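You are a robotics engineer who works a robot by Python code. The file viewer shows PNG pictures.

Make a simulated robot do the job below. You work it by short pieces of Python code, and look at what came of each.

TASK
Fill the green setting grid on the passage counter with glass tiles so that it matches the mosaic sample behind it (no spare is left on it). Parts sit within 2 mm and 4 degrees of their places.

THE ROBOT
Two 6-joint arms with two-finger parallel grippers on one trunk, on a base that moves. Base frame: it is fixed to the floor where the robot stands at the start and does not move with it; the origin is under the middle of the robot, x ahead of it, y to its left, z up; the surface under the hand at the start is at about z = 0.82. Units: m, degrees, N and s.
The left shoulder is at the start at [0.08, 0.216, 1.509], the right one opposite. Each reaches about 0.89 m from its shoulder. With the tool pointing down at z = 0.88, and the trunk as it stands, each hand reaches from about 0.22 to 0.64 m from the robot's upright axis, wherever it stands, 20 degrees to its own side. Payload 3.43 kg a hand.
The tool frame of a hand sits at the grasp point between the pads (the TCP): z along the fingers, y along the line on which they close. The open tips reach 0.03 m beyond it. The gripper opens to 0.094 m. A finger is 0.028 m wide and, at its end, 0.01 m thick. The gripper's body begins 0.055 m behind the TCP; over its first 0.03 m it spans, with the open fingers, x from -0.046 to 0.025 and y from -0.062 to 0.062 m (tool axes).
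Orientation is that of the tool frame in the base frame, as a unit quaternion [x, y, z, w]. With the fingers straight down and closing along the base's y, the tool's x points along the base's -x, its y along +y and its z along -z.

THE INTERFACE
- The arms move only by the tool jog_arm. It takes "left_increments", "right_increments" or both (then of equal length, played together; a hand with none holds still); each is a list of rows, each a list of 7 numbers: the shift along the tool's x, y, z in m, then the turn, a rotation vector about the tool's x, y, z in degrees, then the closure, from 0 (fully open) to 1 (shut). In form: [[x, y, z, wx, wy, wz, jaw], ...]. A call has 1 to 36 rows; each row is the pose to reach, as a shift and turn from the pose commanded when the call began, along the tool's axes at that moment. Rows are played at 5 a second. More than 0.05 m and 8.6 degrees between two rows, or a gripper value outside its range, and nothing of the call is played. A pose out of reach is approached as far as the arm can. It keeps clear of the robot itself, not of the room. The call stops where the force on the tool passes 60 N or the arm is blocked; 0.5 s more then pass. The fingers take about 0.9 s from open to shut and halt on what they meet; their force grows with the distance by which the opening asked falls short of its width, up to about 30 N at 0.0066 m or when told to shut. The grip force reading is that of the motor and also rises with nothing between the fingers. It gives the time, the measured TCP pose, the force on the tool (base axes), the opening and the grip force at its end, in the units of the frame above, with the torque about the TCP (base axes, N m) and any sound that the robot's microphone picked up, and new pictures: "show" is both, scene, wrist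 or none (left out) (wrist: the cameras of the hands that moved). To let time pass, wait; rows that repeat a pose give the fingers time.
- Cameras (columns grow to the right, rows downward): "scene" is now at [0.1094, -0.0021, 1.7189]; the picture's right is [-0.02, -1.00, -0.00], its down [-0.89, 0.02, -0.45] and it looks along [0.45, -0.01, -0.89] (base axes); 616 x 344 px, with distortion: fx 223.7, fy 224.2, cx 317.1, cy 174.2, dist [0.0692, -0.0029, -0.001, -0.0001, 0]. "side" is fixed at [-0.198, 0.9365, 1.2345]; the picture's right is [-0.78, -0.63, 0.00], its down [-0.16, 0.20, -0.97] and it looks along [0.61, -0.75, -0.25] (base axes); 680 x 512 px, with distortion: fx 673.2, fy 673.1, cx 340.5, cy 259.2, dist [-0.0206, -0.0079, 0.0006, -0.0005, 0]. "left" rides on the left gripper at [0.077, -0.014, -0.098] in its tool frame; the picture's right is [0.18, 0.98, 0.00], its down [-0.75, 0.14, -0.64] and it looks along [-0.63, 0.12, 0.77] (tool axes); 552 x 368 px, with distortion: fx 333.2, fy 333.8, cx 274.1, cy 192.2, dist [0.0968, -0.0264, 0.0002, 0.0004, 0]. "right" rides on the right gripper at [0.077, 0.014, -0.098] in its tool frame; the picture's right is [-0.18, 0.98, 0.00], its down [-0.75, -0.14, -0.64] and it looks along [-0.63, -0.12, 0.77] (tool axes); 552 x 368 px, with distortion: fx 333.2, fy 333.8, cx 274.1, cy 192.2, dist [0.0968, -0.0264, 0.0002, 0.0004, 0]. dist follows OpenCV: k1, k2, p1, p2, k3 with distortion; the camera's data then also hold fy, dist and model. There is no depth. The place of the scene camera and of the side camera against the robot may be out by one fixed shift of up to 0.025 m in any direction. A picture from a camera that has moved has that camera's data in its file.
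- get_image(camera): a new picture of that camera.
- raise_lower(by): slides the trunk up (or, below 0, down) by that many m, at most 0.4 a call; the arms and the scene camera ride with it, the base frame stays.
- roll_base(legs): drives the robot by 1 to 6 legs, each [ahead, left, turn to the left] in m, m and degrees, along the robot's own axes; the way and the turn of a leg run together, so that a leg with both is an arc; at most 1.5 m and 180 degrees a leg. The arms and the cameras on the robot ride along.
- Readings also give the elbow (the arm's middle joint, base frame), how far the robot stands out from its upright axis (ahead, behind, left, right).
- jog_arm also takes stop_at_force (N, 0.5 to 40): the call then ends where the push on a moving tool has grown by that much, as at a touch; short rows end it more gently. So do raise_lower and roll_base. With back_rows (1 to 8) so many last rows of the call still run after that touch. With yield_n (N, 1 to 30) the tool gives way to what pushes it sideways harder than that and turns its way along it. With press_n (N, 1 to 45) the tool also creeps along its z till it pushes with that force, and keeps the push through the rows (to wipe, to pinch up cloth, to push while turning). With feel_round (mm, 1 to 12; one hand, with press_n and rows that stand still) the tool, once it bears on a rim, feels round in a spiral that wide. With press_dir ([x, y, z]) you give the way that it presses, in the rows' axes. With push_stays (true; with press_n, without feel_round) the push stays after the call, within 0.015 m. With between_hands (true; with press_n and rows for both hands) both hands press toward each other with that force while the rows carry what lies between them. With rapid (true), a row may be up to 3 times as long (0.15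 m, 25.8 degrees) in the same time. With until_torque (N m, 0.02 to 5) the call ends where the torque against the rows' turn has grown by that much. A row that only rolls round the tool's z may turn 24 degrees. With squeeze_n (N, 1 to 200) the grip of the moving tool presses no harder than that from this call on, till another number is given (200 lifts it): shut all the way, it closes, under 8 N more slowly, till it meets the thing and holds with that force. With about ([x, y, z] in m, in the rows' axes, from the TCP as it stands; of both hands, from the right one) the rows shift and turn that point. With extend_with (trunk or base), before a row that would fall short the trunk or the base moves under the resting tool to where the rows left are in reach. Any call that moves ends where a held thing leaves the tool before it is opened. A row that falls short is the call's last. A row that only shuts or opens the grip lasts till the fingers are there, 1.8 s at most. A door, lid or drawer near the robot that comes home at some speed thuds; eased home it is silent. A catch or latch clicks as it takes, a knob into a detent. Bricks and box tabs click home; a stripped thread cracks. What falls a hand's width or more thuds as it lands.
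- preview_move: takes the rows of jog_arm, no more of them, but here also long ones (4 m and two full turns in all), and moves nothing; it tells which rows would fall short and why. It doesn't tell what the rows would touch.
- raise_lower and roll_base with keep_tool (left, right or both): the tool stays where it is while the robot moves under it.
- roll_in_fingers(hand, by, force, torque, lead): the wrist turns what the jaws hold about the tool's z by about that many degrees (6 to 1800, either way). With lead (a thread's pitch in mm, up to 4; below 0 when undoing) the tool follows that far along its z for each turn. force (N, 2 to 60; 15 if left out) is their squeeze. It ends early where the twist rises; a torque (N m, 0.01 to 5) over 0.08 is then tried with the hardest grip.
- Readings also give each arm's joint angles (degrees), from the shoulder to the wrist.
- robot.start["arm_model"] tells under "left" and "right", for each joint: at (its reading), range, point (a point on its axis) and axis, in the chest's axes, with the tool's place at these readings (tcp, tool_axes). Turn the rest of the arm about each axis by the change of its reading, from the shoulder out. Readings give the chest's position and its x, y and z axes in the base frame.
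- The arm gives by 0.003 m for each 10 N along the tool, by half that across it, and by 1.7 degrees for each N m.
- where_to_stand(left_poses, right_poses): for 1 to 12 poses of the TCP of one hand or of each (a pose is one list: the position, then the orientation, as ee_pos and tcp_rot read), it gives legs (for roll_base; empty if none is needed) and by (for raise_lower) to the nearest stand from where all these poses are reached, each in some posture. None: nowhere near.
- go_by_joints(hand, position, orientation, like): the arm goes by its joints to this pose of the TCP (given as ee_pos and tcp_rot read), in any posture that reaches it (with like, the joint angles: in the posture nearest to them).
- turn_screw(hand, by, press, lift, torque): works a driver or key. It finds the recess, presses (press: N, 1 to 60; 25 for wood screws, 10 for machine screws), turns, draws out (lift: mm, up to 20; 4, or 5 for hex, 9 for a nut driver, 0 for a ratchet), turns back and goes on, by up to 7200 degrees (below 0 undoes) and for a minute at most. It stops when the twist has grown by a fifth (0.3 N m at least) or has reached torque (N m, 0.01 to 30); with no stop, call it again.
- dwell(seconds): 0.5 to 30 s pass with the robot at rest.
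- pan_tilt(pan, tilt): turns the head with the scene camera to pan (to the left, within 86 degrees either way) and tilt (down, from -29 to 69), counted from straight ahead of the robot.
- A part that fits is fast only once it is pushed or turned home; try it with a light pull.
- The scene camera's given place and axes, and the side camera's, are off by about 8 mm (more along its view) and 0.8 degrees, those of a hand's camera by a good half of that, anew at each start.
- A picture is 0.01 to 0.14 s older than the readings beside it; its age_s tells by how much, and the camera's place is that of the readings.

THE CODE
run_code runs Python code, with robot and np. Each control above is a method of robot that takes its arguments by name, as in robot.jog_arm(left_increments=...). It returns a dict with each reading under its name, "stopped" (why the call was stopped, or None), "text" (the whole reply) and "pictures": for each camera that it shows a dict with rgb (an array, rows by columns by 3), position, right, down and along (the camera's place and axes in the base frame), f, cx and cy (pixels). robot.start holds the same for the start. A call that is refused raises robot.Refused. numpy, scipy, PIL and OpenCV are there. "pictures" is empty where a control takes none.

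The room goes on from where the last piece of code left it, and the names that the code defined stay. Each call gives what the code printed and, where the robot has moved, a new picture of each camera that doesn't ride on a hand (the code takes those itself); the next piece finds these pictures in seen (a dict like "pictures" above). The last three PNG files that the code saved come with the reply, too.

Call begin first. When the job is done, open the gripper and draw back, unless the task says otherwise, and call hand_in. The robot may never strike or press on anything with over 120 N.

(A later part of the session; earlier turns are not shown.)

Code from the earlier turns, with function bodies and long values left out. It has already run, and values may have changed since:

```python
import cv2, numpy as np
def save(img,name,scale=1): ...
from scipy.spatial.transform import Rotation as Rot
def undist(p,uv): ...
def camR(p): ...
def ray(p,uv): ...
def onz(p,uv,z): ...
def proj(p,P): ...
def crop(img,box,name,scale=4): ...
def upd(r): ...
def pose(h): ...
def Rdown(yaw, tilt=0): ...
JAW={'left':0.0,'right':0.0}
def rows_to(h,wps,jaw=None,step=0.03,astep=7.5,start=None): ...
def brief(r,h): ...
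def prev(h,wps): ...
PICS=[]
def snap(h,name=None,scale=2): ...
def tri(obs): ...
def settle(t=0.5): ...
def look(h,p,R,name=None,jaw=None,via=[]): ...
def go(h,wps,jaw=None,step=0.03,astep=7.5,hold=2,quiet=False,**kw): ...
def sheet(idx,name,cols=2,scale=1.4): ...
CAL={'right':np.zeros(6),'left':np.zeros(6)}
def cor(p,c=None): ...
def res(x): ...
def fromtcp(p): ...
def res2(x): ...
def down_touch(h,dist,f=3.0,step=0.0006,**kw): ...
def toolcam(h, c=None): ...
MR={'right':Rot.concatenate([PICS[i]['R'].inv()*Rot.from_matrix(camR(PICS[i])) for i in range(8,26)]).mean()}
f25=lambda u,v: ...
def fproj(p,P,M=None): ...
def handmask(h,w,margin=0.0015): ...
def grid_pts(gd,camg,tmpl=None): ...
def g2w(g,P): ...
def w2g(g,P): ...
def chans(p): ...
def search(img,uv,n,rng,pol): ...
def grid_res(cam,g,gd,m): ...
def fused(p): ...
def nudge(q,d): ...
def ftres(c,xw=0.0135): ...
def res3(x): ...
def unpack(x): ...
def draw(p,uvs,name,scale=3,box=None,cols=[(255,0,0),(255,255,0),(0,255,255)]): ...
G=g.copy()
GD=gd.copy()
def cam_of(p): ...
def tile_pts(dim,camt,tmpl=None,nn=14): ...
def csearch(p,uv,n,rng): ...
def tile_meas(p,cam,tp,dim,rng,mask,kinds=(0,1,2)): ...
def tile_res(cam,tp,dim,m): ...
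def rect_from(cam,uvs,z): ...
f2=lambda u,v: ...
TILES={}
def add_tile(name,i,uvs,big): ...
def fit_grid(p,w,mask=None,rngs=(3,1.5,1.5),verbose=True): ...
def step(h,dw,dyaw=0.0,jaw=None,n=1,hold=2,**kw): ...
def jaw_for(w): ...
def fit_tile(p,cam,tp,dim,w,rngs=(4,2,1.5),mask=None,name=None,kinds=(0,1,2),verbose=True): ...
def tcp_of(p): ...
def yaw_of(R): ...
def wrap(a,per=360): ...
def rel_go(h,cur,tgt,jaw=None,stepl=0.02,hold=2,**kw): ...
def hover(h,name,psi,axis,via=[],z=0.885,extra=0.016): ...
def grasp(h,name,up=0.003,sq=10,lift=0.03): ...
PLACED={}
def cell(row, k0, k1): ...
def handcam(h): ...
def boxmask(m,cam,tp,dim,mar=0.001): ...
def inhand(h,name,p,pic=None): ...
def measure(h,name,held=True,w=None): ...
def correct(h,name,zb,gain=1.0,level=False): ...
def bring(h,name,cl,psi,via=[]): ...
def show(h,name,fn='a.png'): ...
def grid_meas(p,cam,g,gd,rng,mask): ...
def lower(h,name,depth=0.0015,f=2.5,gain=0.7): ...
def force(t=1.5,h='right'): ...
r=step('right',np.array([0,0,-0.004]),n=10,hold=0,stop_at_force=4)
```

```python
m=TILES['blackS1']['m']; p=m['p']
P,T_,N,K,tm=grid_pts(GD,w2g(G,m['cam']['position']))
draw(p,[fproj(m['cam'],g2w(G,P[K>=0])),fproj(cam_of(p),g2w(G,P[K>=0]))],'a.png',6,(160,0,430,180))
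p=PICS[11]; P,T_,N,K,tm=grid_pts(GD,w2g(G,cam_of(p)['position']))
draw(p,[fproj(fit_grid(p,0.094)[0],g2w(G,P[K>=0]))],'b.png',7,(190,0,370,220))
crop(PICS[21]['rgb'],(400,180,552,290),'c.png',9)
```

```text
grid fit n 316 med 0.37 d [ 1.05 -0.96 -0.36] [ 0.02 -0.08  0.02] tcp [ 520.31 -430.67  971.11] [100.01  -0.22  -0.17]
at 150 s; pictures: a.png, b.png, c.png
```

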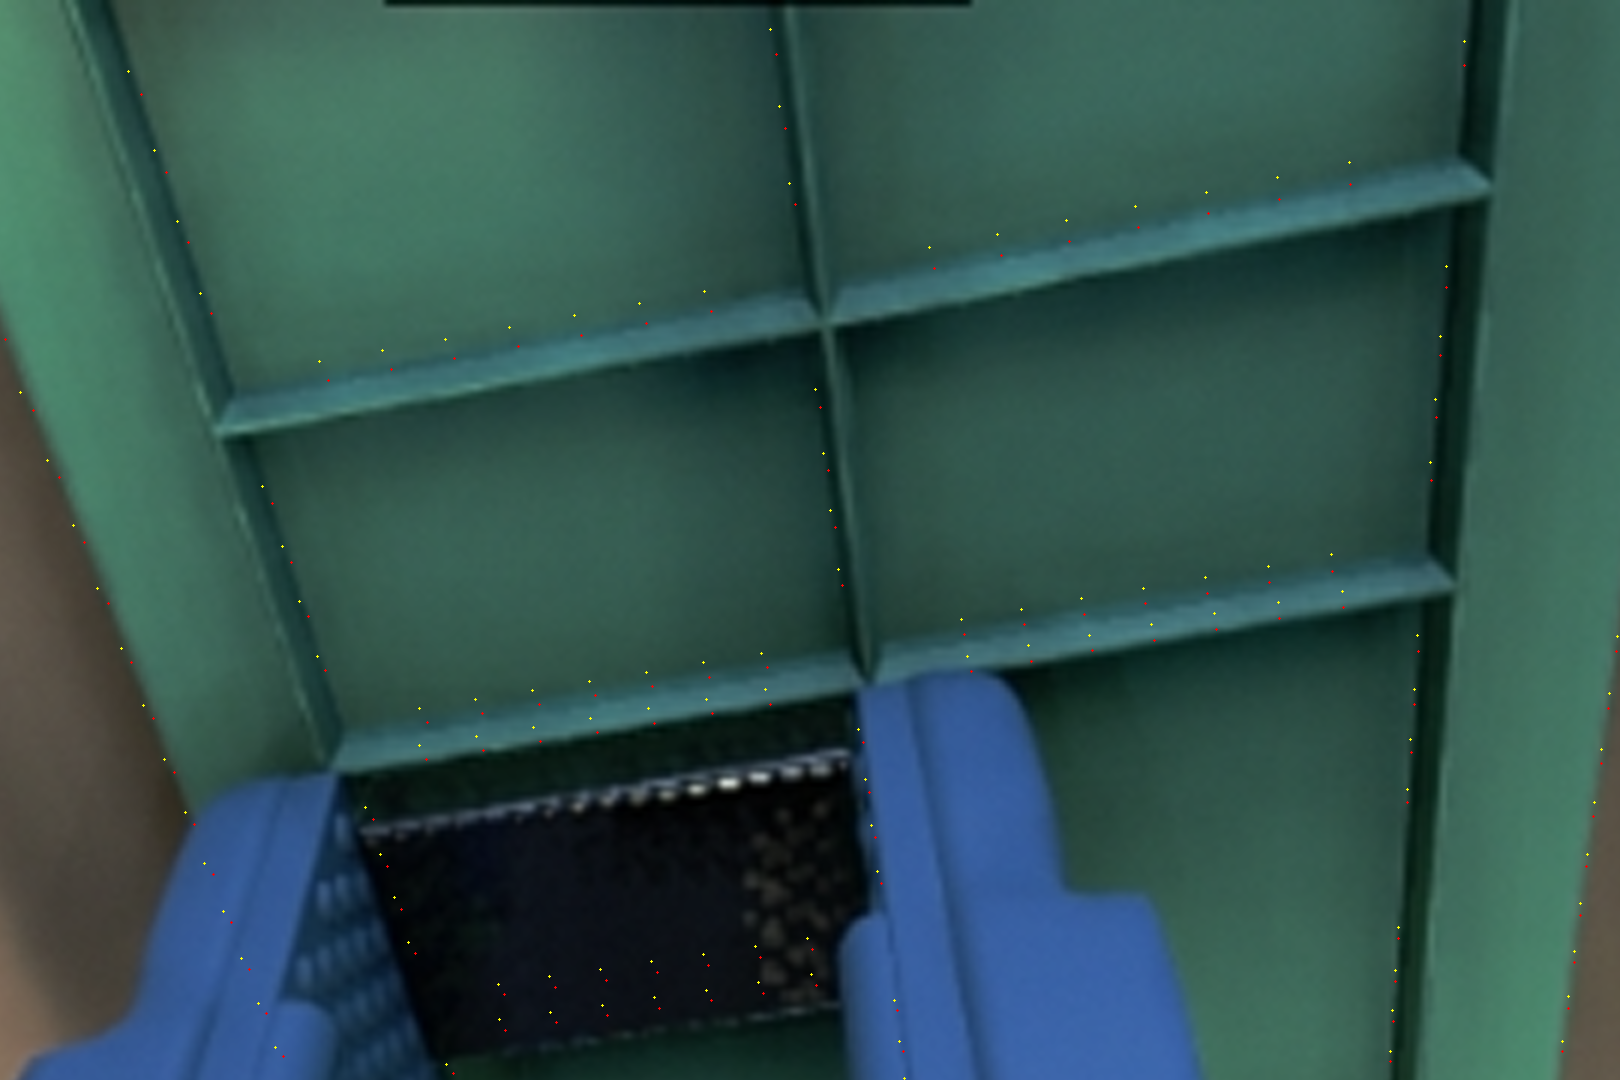

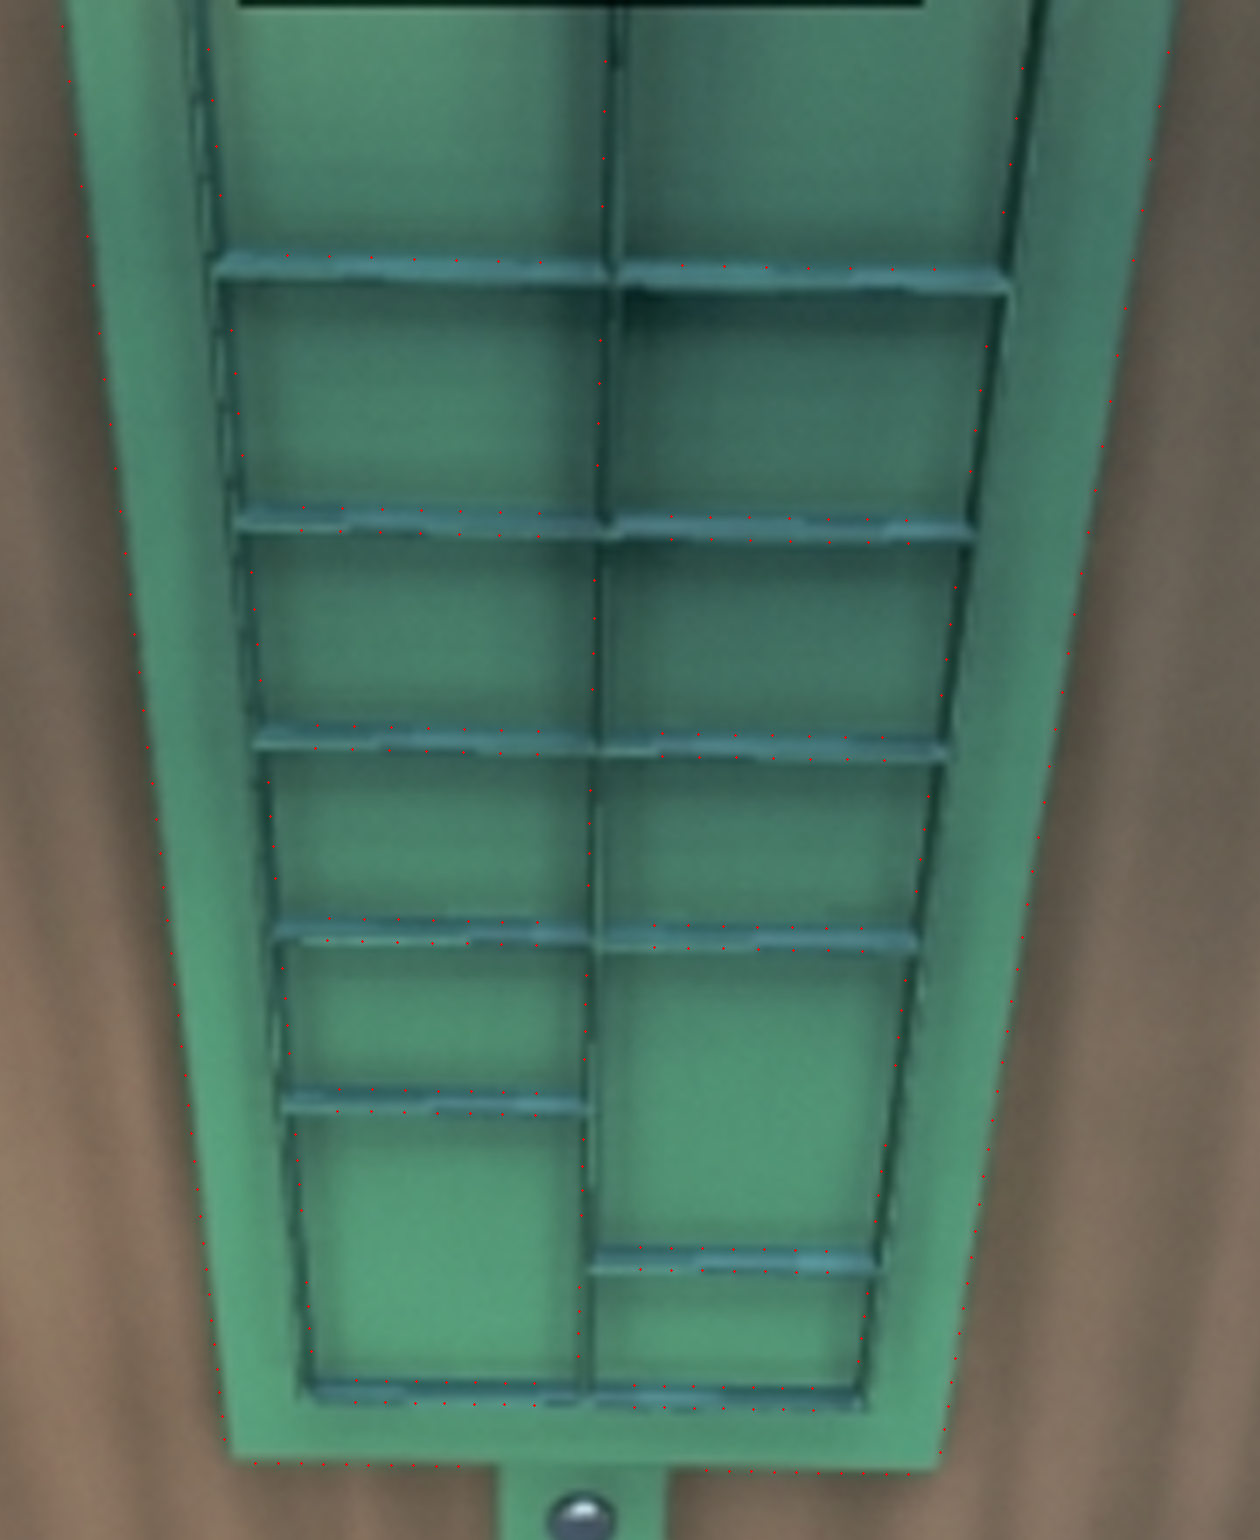

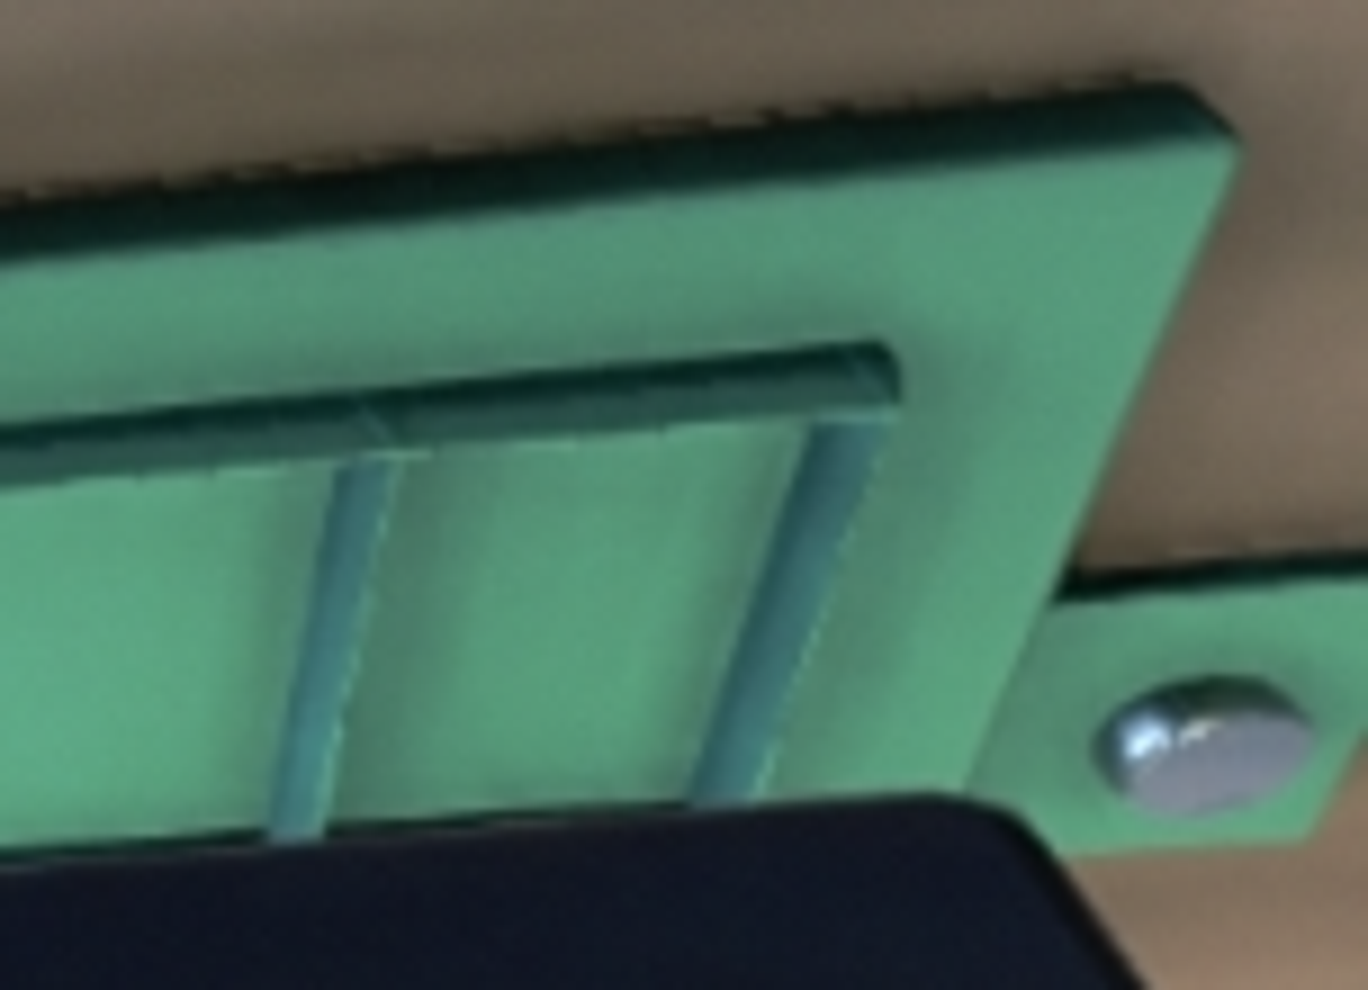

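```python
def release(h,name,ow=0.005,rise=0.03):
    T=TILES[name]; w=T['gw']+ow
    step(h,np.array([0,0,0.0003]),n=1,hold=0)
    r=step(h,np.zeros(3),jaw=jaw_for(w),n=1,hold=4); r=settle(); brief(r,h)
    T['rel']=snap(h)
    r=step(h,np.array([0,0,0.008]),n=4,hold=0)
    r=step(h,np.array([0,0,rise-0.008]),n=2,hold=2,jaw=jaw_for(0.07)); r=settle(); brief(r,h)
    p=snap(h); T['after']=p
    PLACED[name]=dict(tp=np.r_[g2w(G,T['cell']),G[3]],dim=T['dim'],cell=T['cell'])
    save(np.hstack([T['m']['p']['rgb'][60:240,170:370],T['rel']['rgb'][60:240,170:370]]),'b.png',3.5)
    check(h,p,0.07,[name],'c.png')
def check(h,p,w,names=None,fn=None):
    cam=cam_of(p); mk=handmask(h,w,0.003)
    for n_,Q in PLACED.items(): boxmask(mk,cam,Q['tp'],Q['dim'],0.0008)
    cam,t,M,m=fit_grid(p,w,mask=mk); uvs=[]; out={}
    for n_ in names or PLACED:
        Q=PLACED[n_]
        if (Q['tp'][:3]-cam['position'])@cam['along']<0.05: continue
        tp,mm=fit_tile(p,cam,Q['tp'],Q['dim'],w,rngs=(2.5,1.5,1.5),kinds=(0,2),verbose=False)
        if len(mm['idx'])<20: continue
        e=w2g(G,tp[:3])-Q['cell']; r_=tile_res(cam,tp,Q['dim'],mm); out[n_]=(e[0],e[1],tp[3]-G[3])
        print('  %-10s du %.2f dv %.2f mm, yaw %.2f  n %d med %.2f'%(n_,e[0]*1000,e[1]*1000,np.degrees(tp[3]-G[3]),len(r_),np.median(np.abs(r_))))
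        P,_,_,K,_=tile_pts(Q['dim'],w2g(Q['tp'],cam['position'])); uvs.append(fproj(cam,g2w(Q['tp'],P[np.isin(K,(0,2))])))
    if fn and uvs: draw(p,[np.vstack(uvs)],fn,4,(90,0,470,260))
    return out
release('right','blackS1')
```

```text
right t 152.6 pos [ 0.5348 -0.3585  0.86  ] ypr [ 8.887e+01 -8.000e-02  8.000e-02] F [0.5, 0.1, -0.5] w 0.0383 g 0.0 q [-42.1, 17.6, 0.0, 59.1, 0.1, -76.8, -46.4] stopped None
pic 54
right t 155.1 pos [ 0.535  -0.3597  0.8922] ypr [ 8.887e+01 -8.000e-02  8.000e-02] F [-0.1, 0.9, -0.1] w 0.0704 g 0.0 q [-42.0, 15.8, 0.0, 67.6, 0.1, -83.4, -46.4] stopped None
pic 55
 grid fit n 110 med 0.22 d [ 0.35 -1.1  -0.7 ] [ 0.01 -0.05  0.03] tcp [ 535.31 -361.1   891.48] [ 8.895e+01 -6.000e-02  0.000e+00]
  blackS1    du 0.43 dv 0.03 mm, yaw 0.50  n 32 med 0.21
at 155 s; pictures: scene, side, b.png, c.png
```

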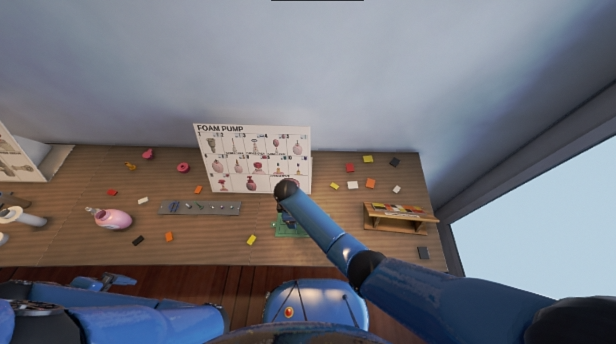

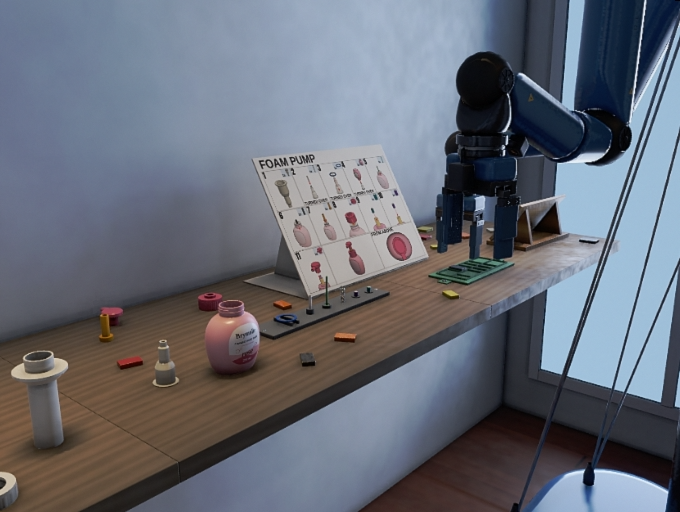

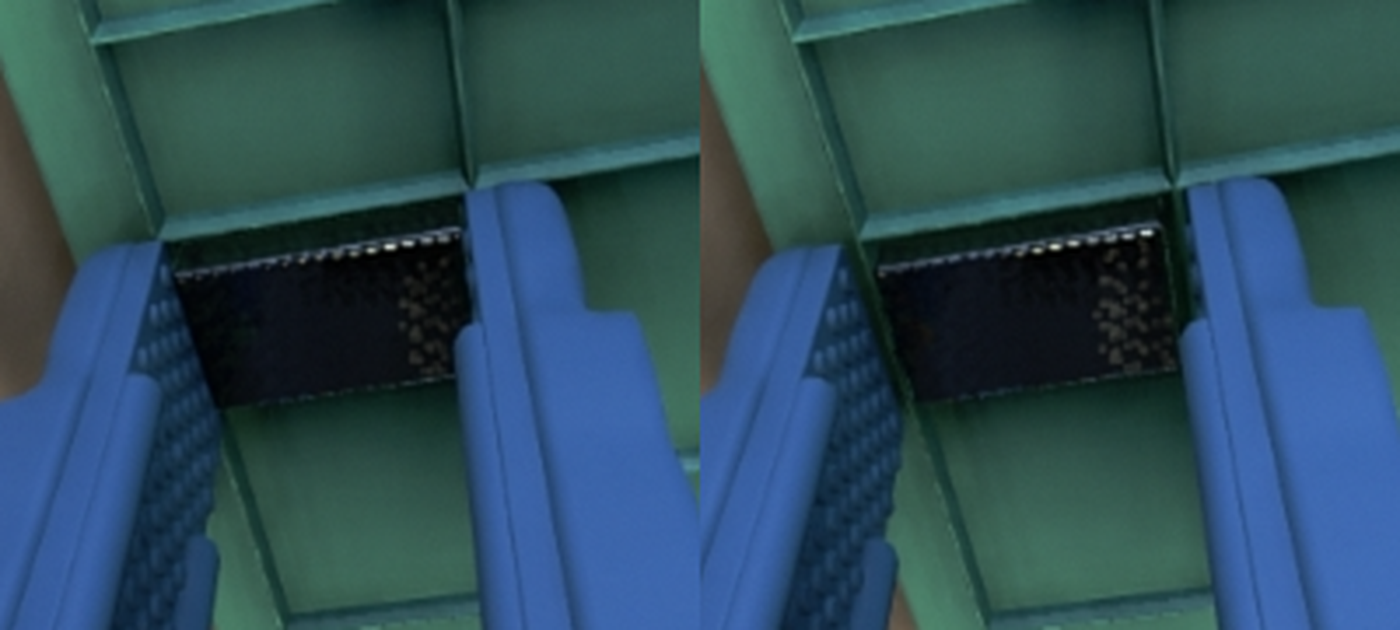

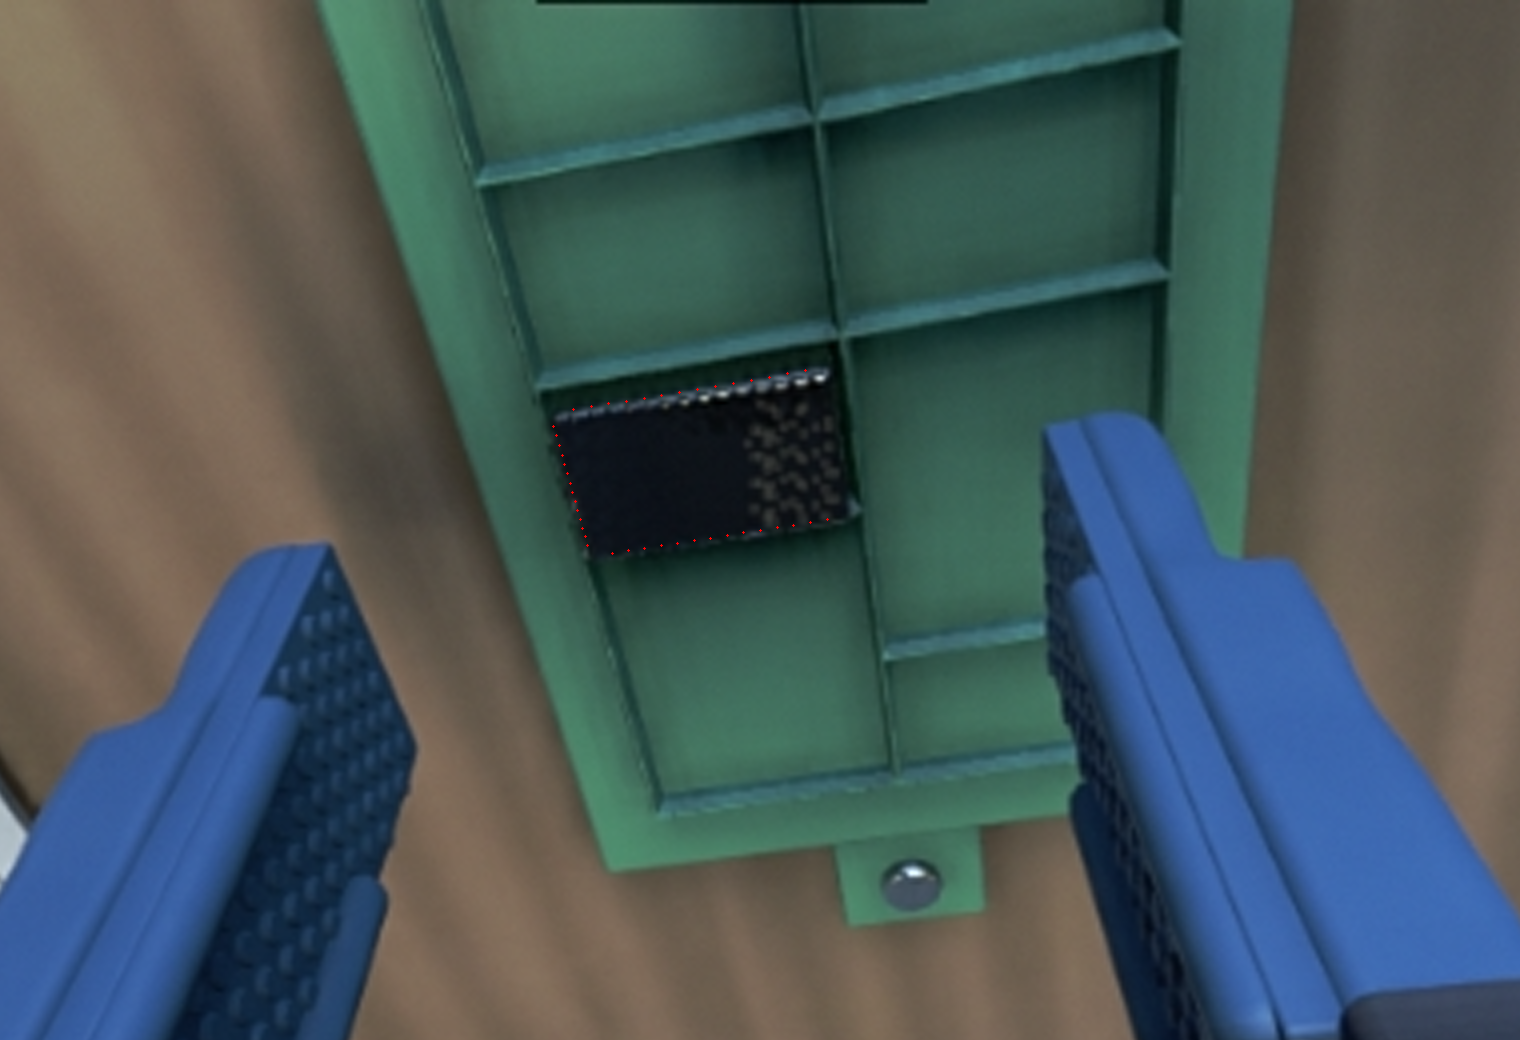

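```python
CAL['right'][:3]+=MR['right'].inv().apply([0,0,-0.001]); G[2]+=0.001; ZC=0.8205
for T in TILES.values(): T['tp'][2]=ZC
PLACED['blackS1']['tp'][2]=G[2]
def grid_meas(p,cam,g,gd,rng,mask):
    camg=w2g(g,cam['position']); P,T,N,K,tm=grid_pts(gd,camg)
    Pw=g2w(g,P); uv=fproj(cam,Pw); t=fproj(cam,g2w(g,P+T*0.001))-uv; t/=np.linalg.norm(t,axis=1,keepdims=True)
    n=np.c_[-t[:,1],t[:,0]]; n*=np.sign(((fproj(cam,g2w(g,P+N*0.001))-uv)*n).sum(1))[:,None]
    ok=(K>=0)&((Pw-cam['position'])@cam['along']>0.03)
    for a in(-3,0,3):
        q=(uv+n*a).round().astype(int); ins=(q[:,0]>=0)&(q[:,0]<552)&(q[:,1]>=0)&(q[:,1]<368)
        ok&=ins; ok[ins]&=mask[q[ins,1],q[ins,0]]==0
    lum,grn=chans(p)
    o1,g1,k1=search(lum,uv,n,rng,1); o2,g2,k2=search(grn,uv,n,rng+1,-1)
    off=np.where(K<2,o1,o2); ok&=np.where(K<2,k1&(g1>0.05),k2&(g2>0.04))
    return dict(idx=np.where(ok)[0],uv=(uv+n*off[:,None])[ok],n=n[ok],tm=tm,K=K[ok])
print('wall',onz(cam_of(PICS[26]),[f2(320,508),f2(600,478),f2(790,458)],ZC).round(4),onz(cam_of(PICS[27]),[f2(330,478),f2(600,450),f2(780,429)],ZC).round(4))
go('right',[([0.535,-0.38,0.93],Rdown(60)),([0.52,-0.40,0.95],Rdown(0))],jaw=0.0)
r=upd(robot.roll_base(legs=[[0.055,0,0]])); print(r['robot x, y, heading'],r['stopped'],r['stands out']); brief(r,'right')
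look('right',[0.52,-0.375,0.90],Rdown(0)); check('right',PICS[-1],0.094,fn='a.png')
```

```text
wall [[ 0.8759 -0.791   0.8205]
 [ 0.88   -0.6251  0.8205]
 [ 0.8815 -0.5206  0.8205]] [[ 0.8729 -0.9214  0.8205]
 [ 0.8784 -0.7618  0.8205]
 [ 0.8791 -0.6625  0.8205]]
right t 158.0 pos [ 0.5191 -0.3991  0.9481] ypr [-0.23 -0.34 -0.11] F [0.2, -0.6, 0.0] w 0.0939 g 0.1 q [-39.8, 8.0, 0.0, 88.3, -0.3, -96.2, 40.5] stopped None
[0.1797, -0.4474, 0.2] None [0.45, 0.382, 0.57, 0.349]
right t 159.7 pos [ 0.576  -0.3977  0.9477] ypr [-0.11 -0.23 -0.11] F [0.0, -0.6, -0.1] w 0.0939 g 0.1 q [-39.8, 8.1, 0.0, 88.3, -0.3, -96.2, 40.4] stopped None
right t 161.5 pos [ 0.5189 -0.3746  0.9001] ypr [-0.11 -0.34 -0.11] F [-0.3, -0.1, 0.0] w 0.0939 g 0.1 q [-47.7, 4.8, 0.0, 83.8, -0.3, -88.4, 48.3] stopped None
pic 56
 grid fit n 245 med 0.14 d [-0.53 -0.3   0.03] [ 0.07 -0.02 -0.03] tcp [ 518.71 -375.36  900.49] [-0.21 -0.36 -0.09]
  blackS1    du 0.79 dv -0.17 mm, yaw 0.12  n 53 med 0.12
at 161 s; pictures: scene, side, a.png
```

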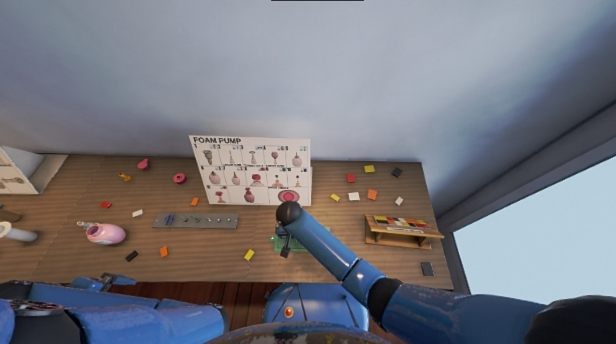

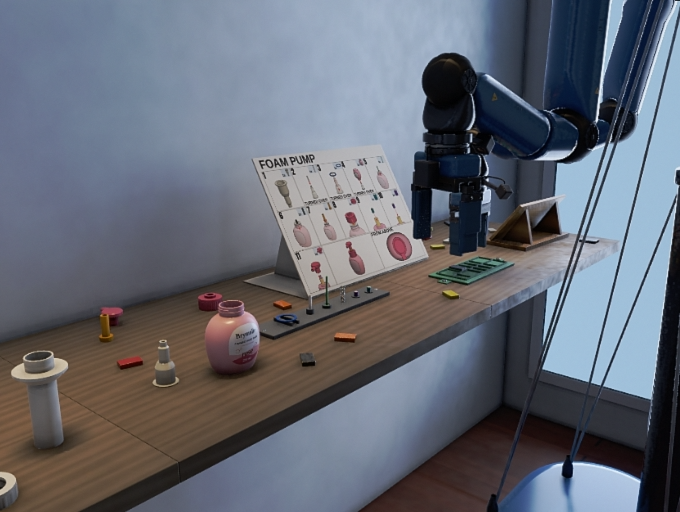

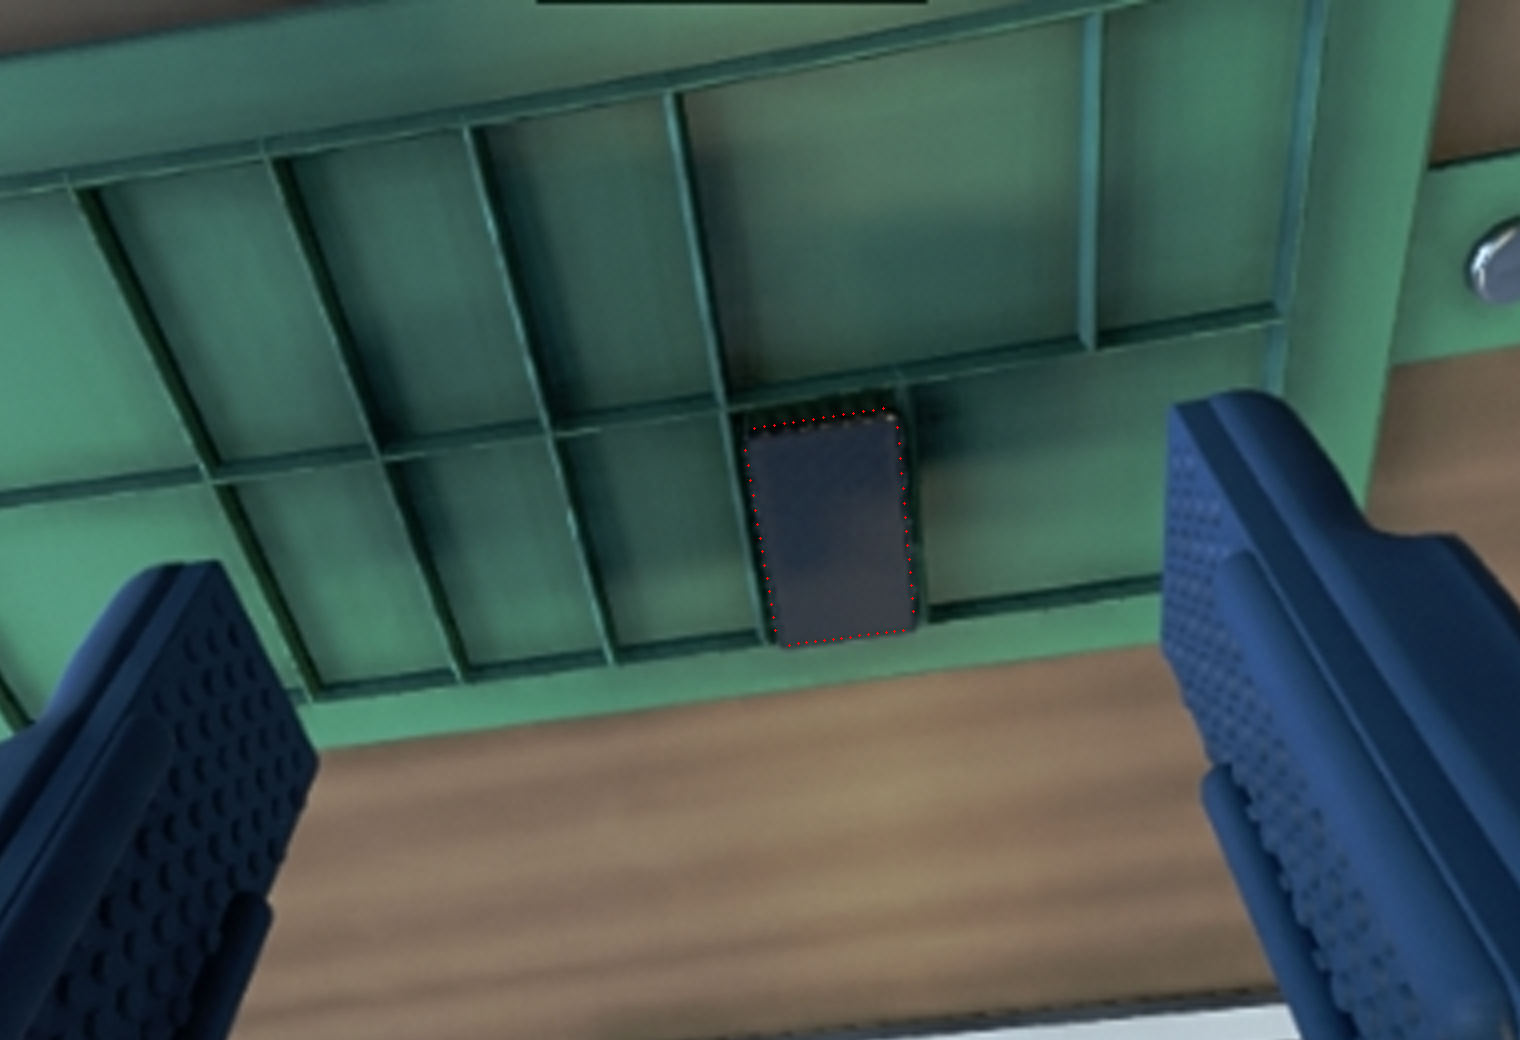

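```python
hover('right','yellowS1',-35,0,via=[([0.60,-0.50,0.92],Rdown(-20))])
grasp('right','yellowS1',up=0.003)
```

```text
pic 57
 tile fit n 70 med 0.29 pose [ 0.6909 -0.5287  0.8205] 54.37 moved [ 0.23 -0.52] -0.17
right t 167.0 pos [ 0.6899 -0.5293  0.8633] ypr [-35.75  -0.08   0.51] F [0.3, 0.6, -0.3] w 0.0496 g 0.0 q [-16.5, 17.8, 0.0, 59.2, 0.2, -76.7, 52.6] stopped None
pic 58
 tile fit n 64 med 0.3 pose [ 0.6902 -0.5293  0.8205] 54.34 moved [-0.63 -0.6 ] -0.03
 offset mm [-0.26  0.28] dyaw 0.07
right t 171.4 pos [ 0.6898 -0.5284  0.85  ] ypr [-35.75   0.07  -0.14] F [0.1, -0.2, 0.8] w 0.0496 g 0.0 q [-16.5, 19.1, 0.0, 54.9, 0.0, -74.1, 52.7] stopped stopped in row 16 (right hand): the force on the tool changed by as much as was asked; the commanded pose now lies on the row's line, as far along as the tool got
right t 173.3 pos [ 0.6898 -0.5297  0.8539] ypr [-35.75   0.07  -0.14] F [-0.4, 0.3, 0.1] w 0.0497 g 0.1 q [-16.4, 18.8, 0.0, 56.1, 0.0, -75.0, 52.6] stopped None
pic 59
 tile fit n 70 med 0.37 pose [ 0.6897 -0.5284  0.8205] 54.29 moved [-0.52  0.89] -0.05
right t 176.7 pos [ 0.6899 -0.5293  0.8538] ypr [-35.75   0.04  -0.25] F [-0.6, -0.5, 0.0] w 0.0333 g 7.7 q [-16.5, 18.8, 0.0, 56.0, 0.0, -75.0, 52.6] stopped None
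pic 60
right t 178.6 pos [ 0.6902 -0.5288  0.8831] ypr [-35.75   0.04  -0.25] F [-0.7, -0.2, -0.2] w 0.0333 g 7.7 q [-16.5, 16.8, 0.0, 64.5, 0.0, -81.5, 52.7] stopped None
pic 61
at 179 s; pictures: scene, side, a.png, b.png
```

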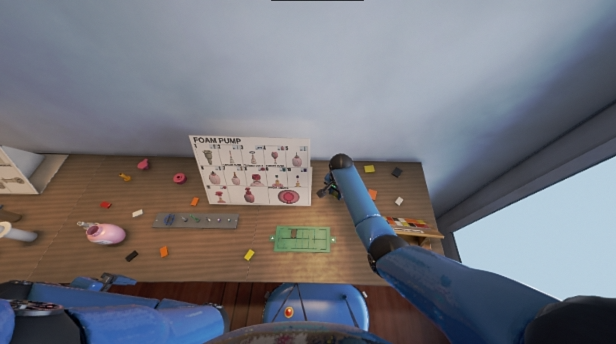

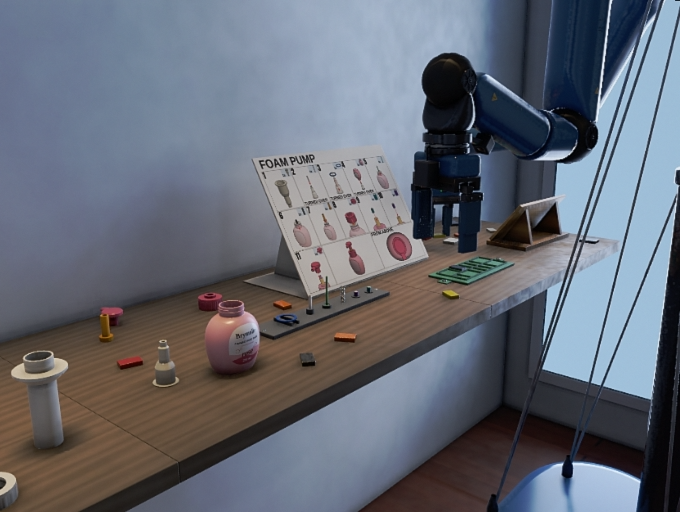

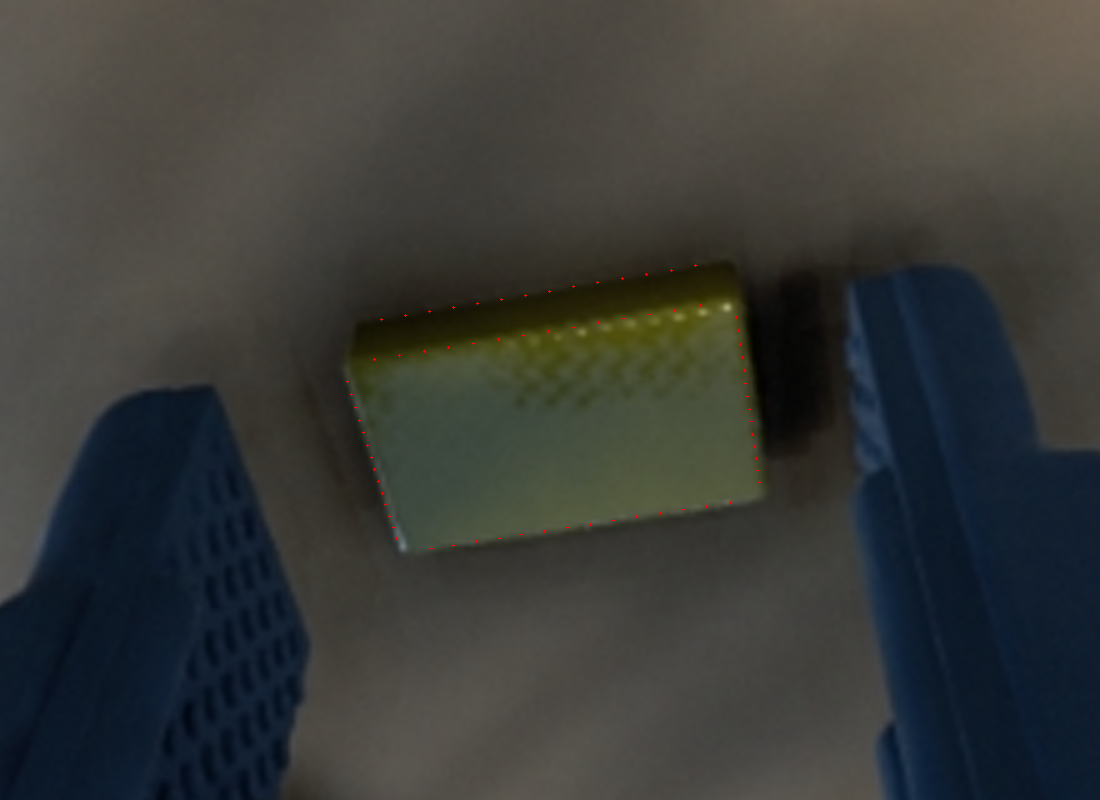

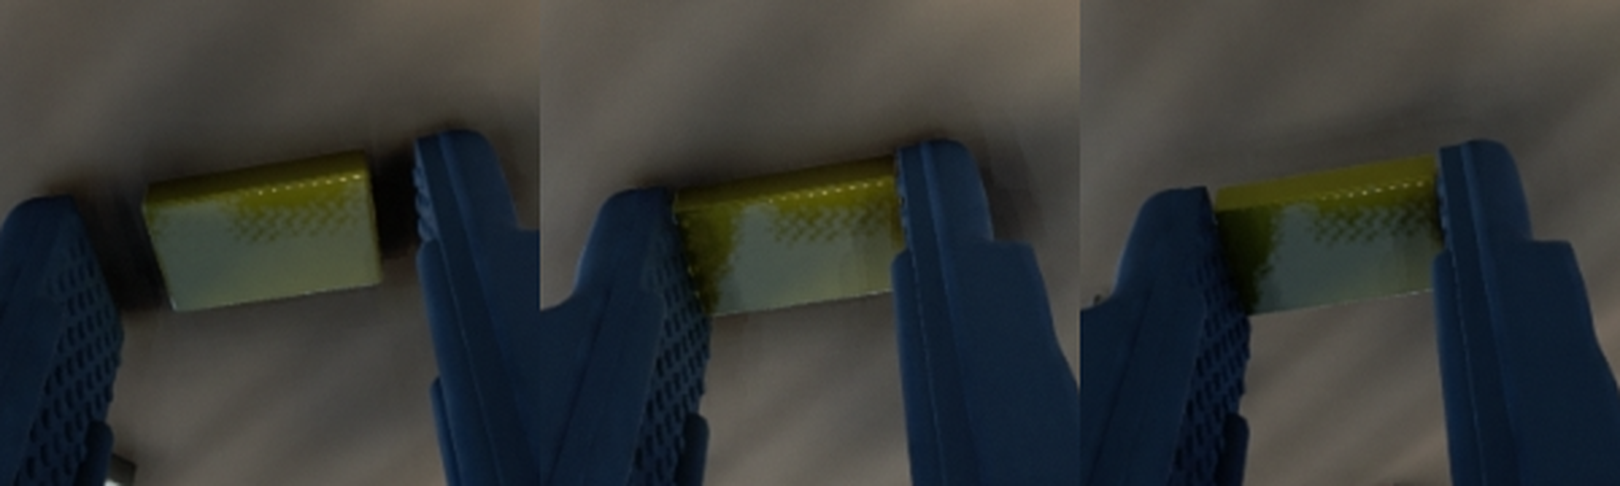

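```python
def approach(h,name,zs=(0.0075,0.0055)):
    for zb in zs:
        correct(h,name,zb,gain=0.7); m=measure(h,name)
    return m
def seat(h,name,gain=0.6,f=4):
    m=lower(h,name,depth=0.001,f=f,gain=gain); force(1.0,h); show(h,name); return m
bring('right','yellowS1',(1,4,5),-90,via=[([0.66,-0.52,0.905],Rdown(-45))])
approach('right','yellowS1')
seat('right','yellowS1');
```

```text
in hand x -0.55 yaw -0.06 n 36 {0: (14, 0.65), 1: (14, 0.23), 2: (8, 0.63)}
right t 182.6 pos [ 0.5357 -0.3865  0.8763] ypr [-9.154e+01  8.000e-02 -8.000e-02] F [0.4, 0.2, -0.8] w 0.0333 g 8.5 q [-44.4, 6.3, 0.0, 77.6, 0.1, -84.0, 136.4] stopped None
pic 62
 in hand x -0.33 yaw 0.09 n 39 {0: (14, 0.3), 1: (14, 0.17), 2: (11, 0.41)}
pic 63
 err mm [ 0.7  -1.56 17.11] yaw -0.32 tilt [ 0.   -0.17] grid n 124 med 0.15 d [-0.2  0.2 -0.8]
pic 64
 err mm [-0.45 -0.49  9.79] yaw 0.13 tilt [ 0.03 -0.22] grid n 122 med 0.12 d [ 0.6 -0.2 -0.6]
pic 65
 err mm [-1.18 -0.29  7.13] yaw 0.15 tilt [ 0.02 -0.17] grid n 120 med 0.13 d [ 0.8 -0.6 -0.3]
pic 66
 err mm [-0.07 -0.1   5.95] yaw 0.17 tilt [ 0.01 -0.2 ] grid n 112 med 0.16 d [ 1.2  0.4 -0.2]
right t 188.1 pos [ 0.5342 -0.385   0.864 ] ypr [-91.05  -0.    -0.16] F [-0.3, -0.3, 1.0] w 0.0333 g 8.0 q [-44.7, 7.0, 0.0, 74.4, 0.1, -81.5, 136.2] stopped stopped in row 6 (right hand): the force on the tool changed by as much as was asked; the commanded pose now lies on the row's line, as far along as the tool got
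right t 188.6 pos [ 0.5342 -0.385   0.864 ] ypr [-91.05  -0.    -0.16] F [0.1, -0.1, 0.6] w 0.0333 g 8.3 q [-44.7, 7.0, 0.0, 74.4, 0.1, -81.5, 136.2] stopped None
pic 67
 err mm [0.12 0.62 4.76] yaw 0.14 tilt [ 0.03 -0.21] grid n 111 med 0.15 d [ 1.1  0.5 -0.3]
 F [0.6, -0.1, 0.9] T [0.0, 0.0, 0.02] w 0.0333
at 190 s; pictures: scene, side, a.png
```

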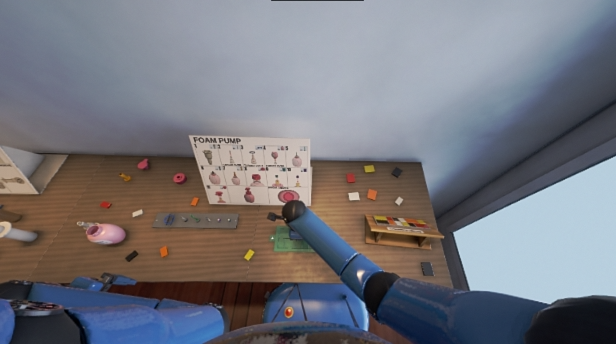

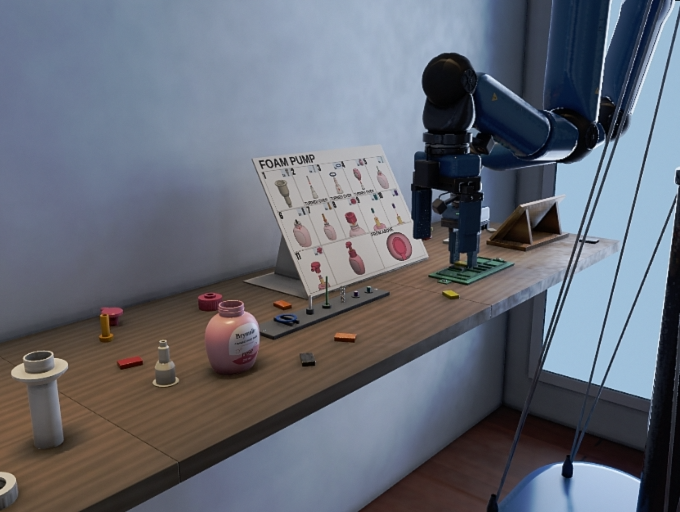

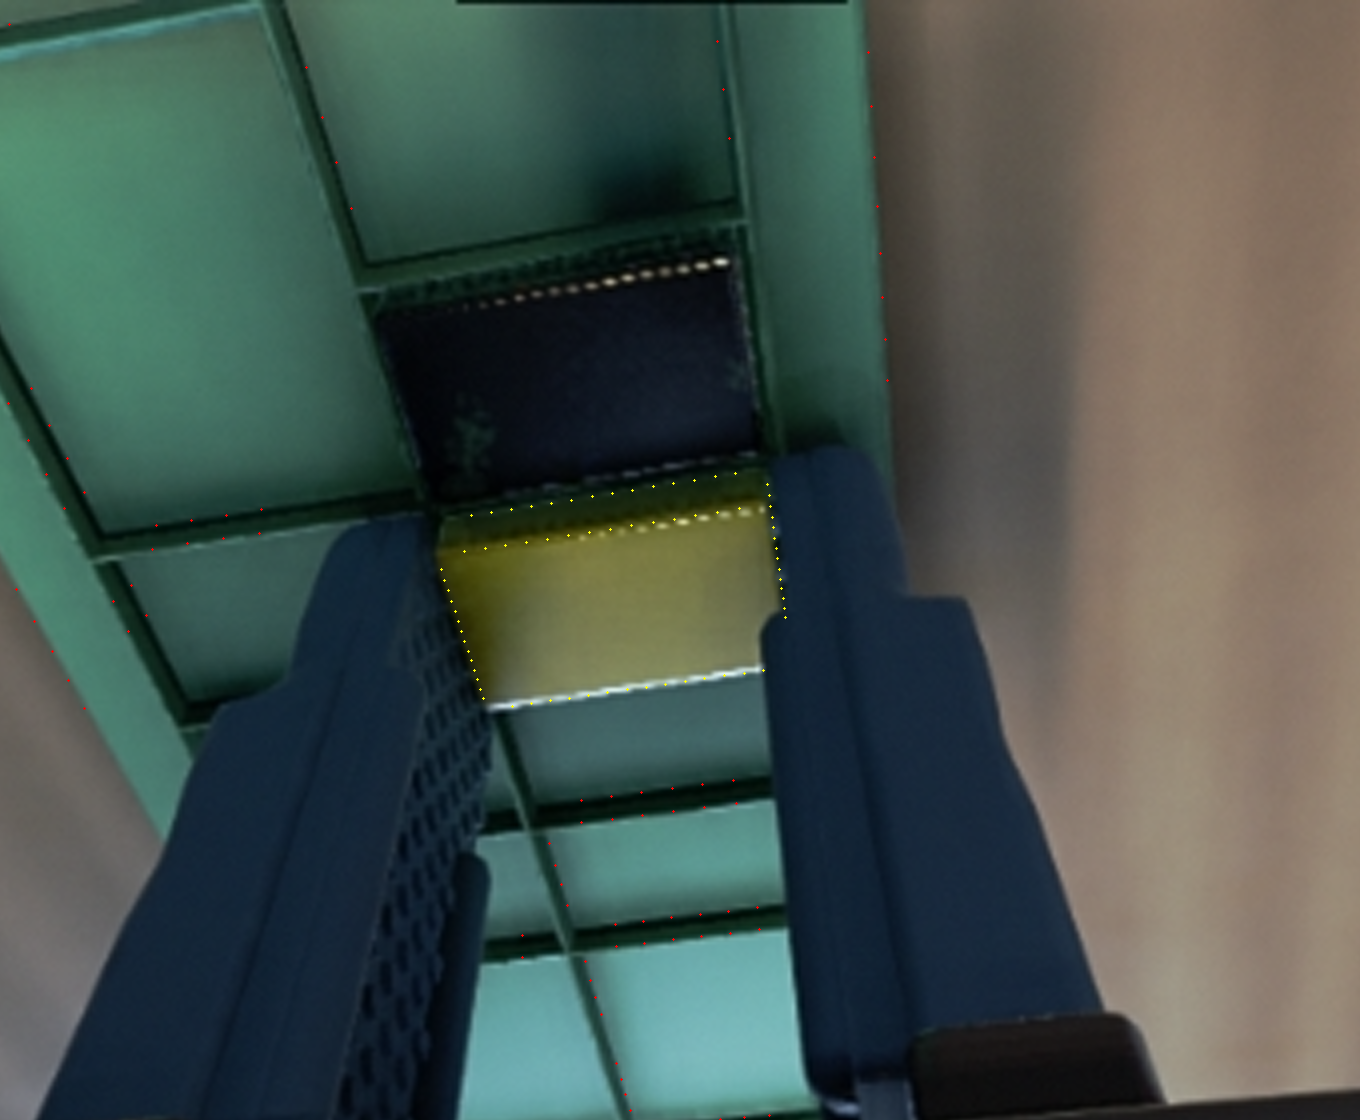

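```python
step('right',np.array([0,0,0.001]),n=1,hold=0)
step('right',np.array([0.0002,-0.0012,0.0]),n=1,hold=1); settle(); measure('right','yellowS1')
lower('right','yellowS1',depth=0.001,f=4,gain=0); force(1.0); show('right','yellowS1')
```

```text
pic 68
 err mm [ 0.42 -0.17  5.24] yaw 0.15 tilt [ 0.02 -0.19] grid n 113 med 0.16 d [ 0.6 -0.  -0.4]
right t 194.2 pos [ 0.5354 -0.3858  0.8603] ypr [-91.05  -0.    -0.16] F [-0.6, -0.9, 1.0] w 0.0333 g 8.0 q [-44.6, 7.1, 0.0, 73.5, 0.1, -80.8, 136.1] stopped stopped in row 13 (right hand): the force on the tool changed by as much as was asked; the commanded pose now lies on the row's line, as far along as the tool got
right t 194.7 pos [ 0.5354 -0.3858  0.8603] ypr [-91.05  -0.    -0.16] F [-1.0, -0.6, 0.9] w 0.0333 g 8.4 q [-44.6, 7.1, 0.0, 73.5, 0.1, -80.8, 136.1] stopped None
pic 69
 err mm [ 0.32 -0.11  0.87] yaw 0.15 tilt [ 0.01 -0.19] grid n 101 med 0.18 d [ 0.5  0.3 -0.2]
 F [-0.7, -1.3, 0.6] T [0.0, -0.02, -0.01] w 0.0333
at 196 s; pictures: scene, side, a.png
```

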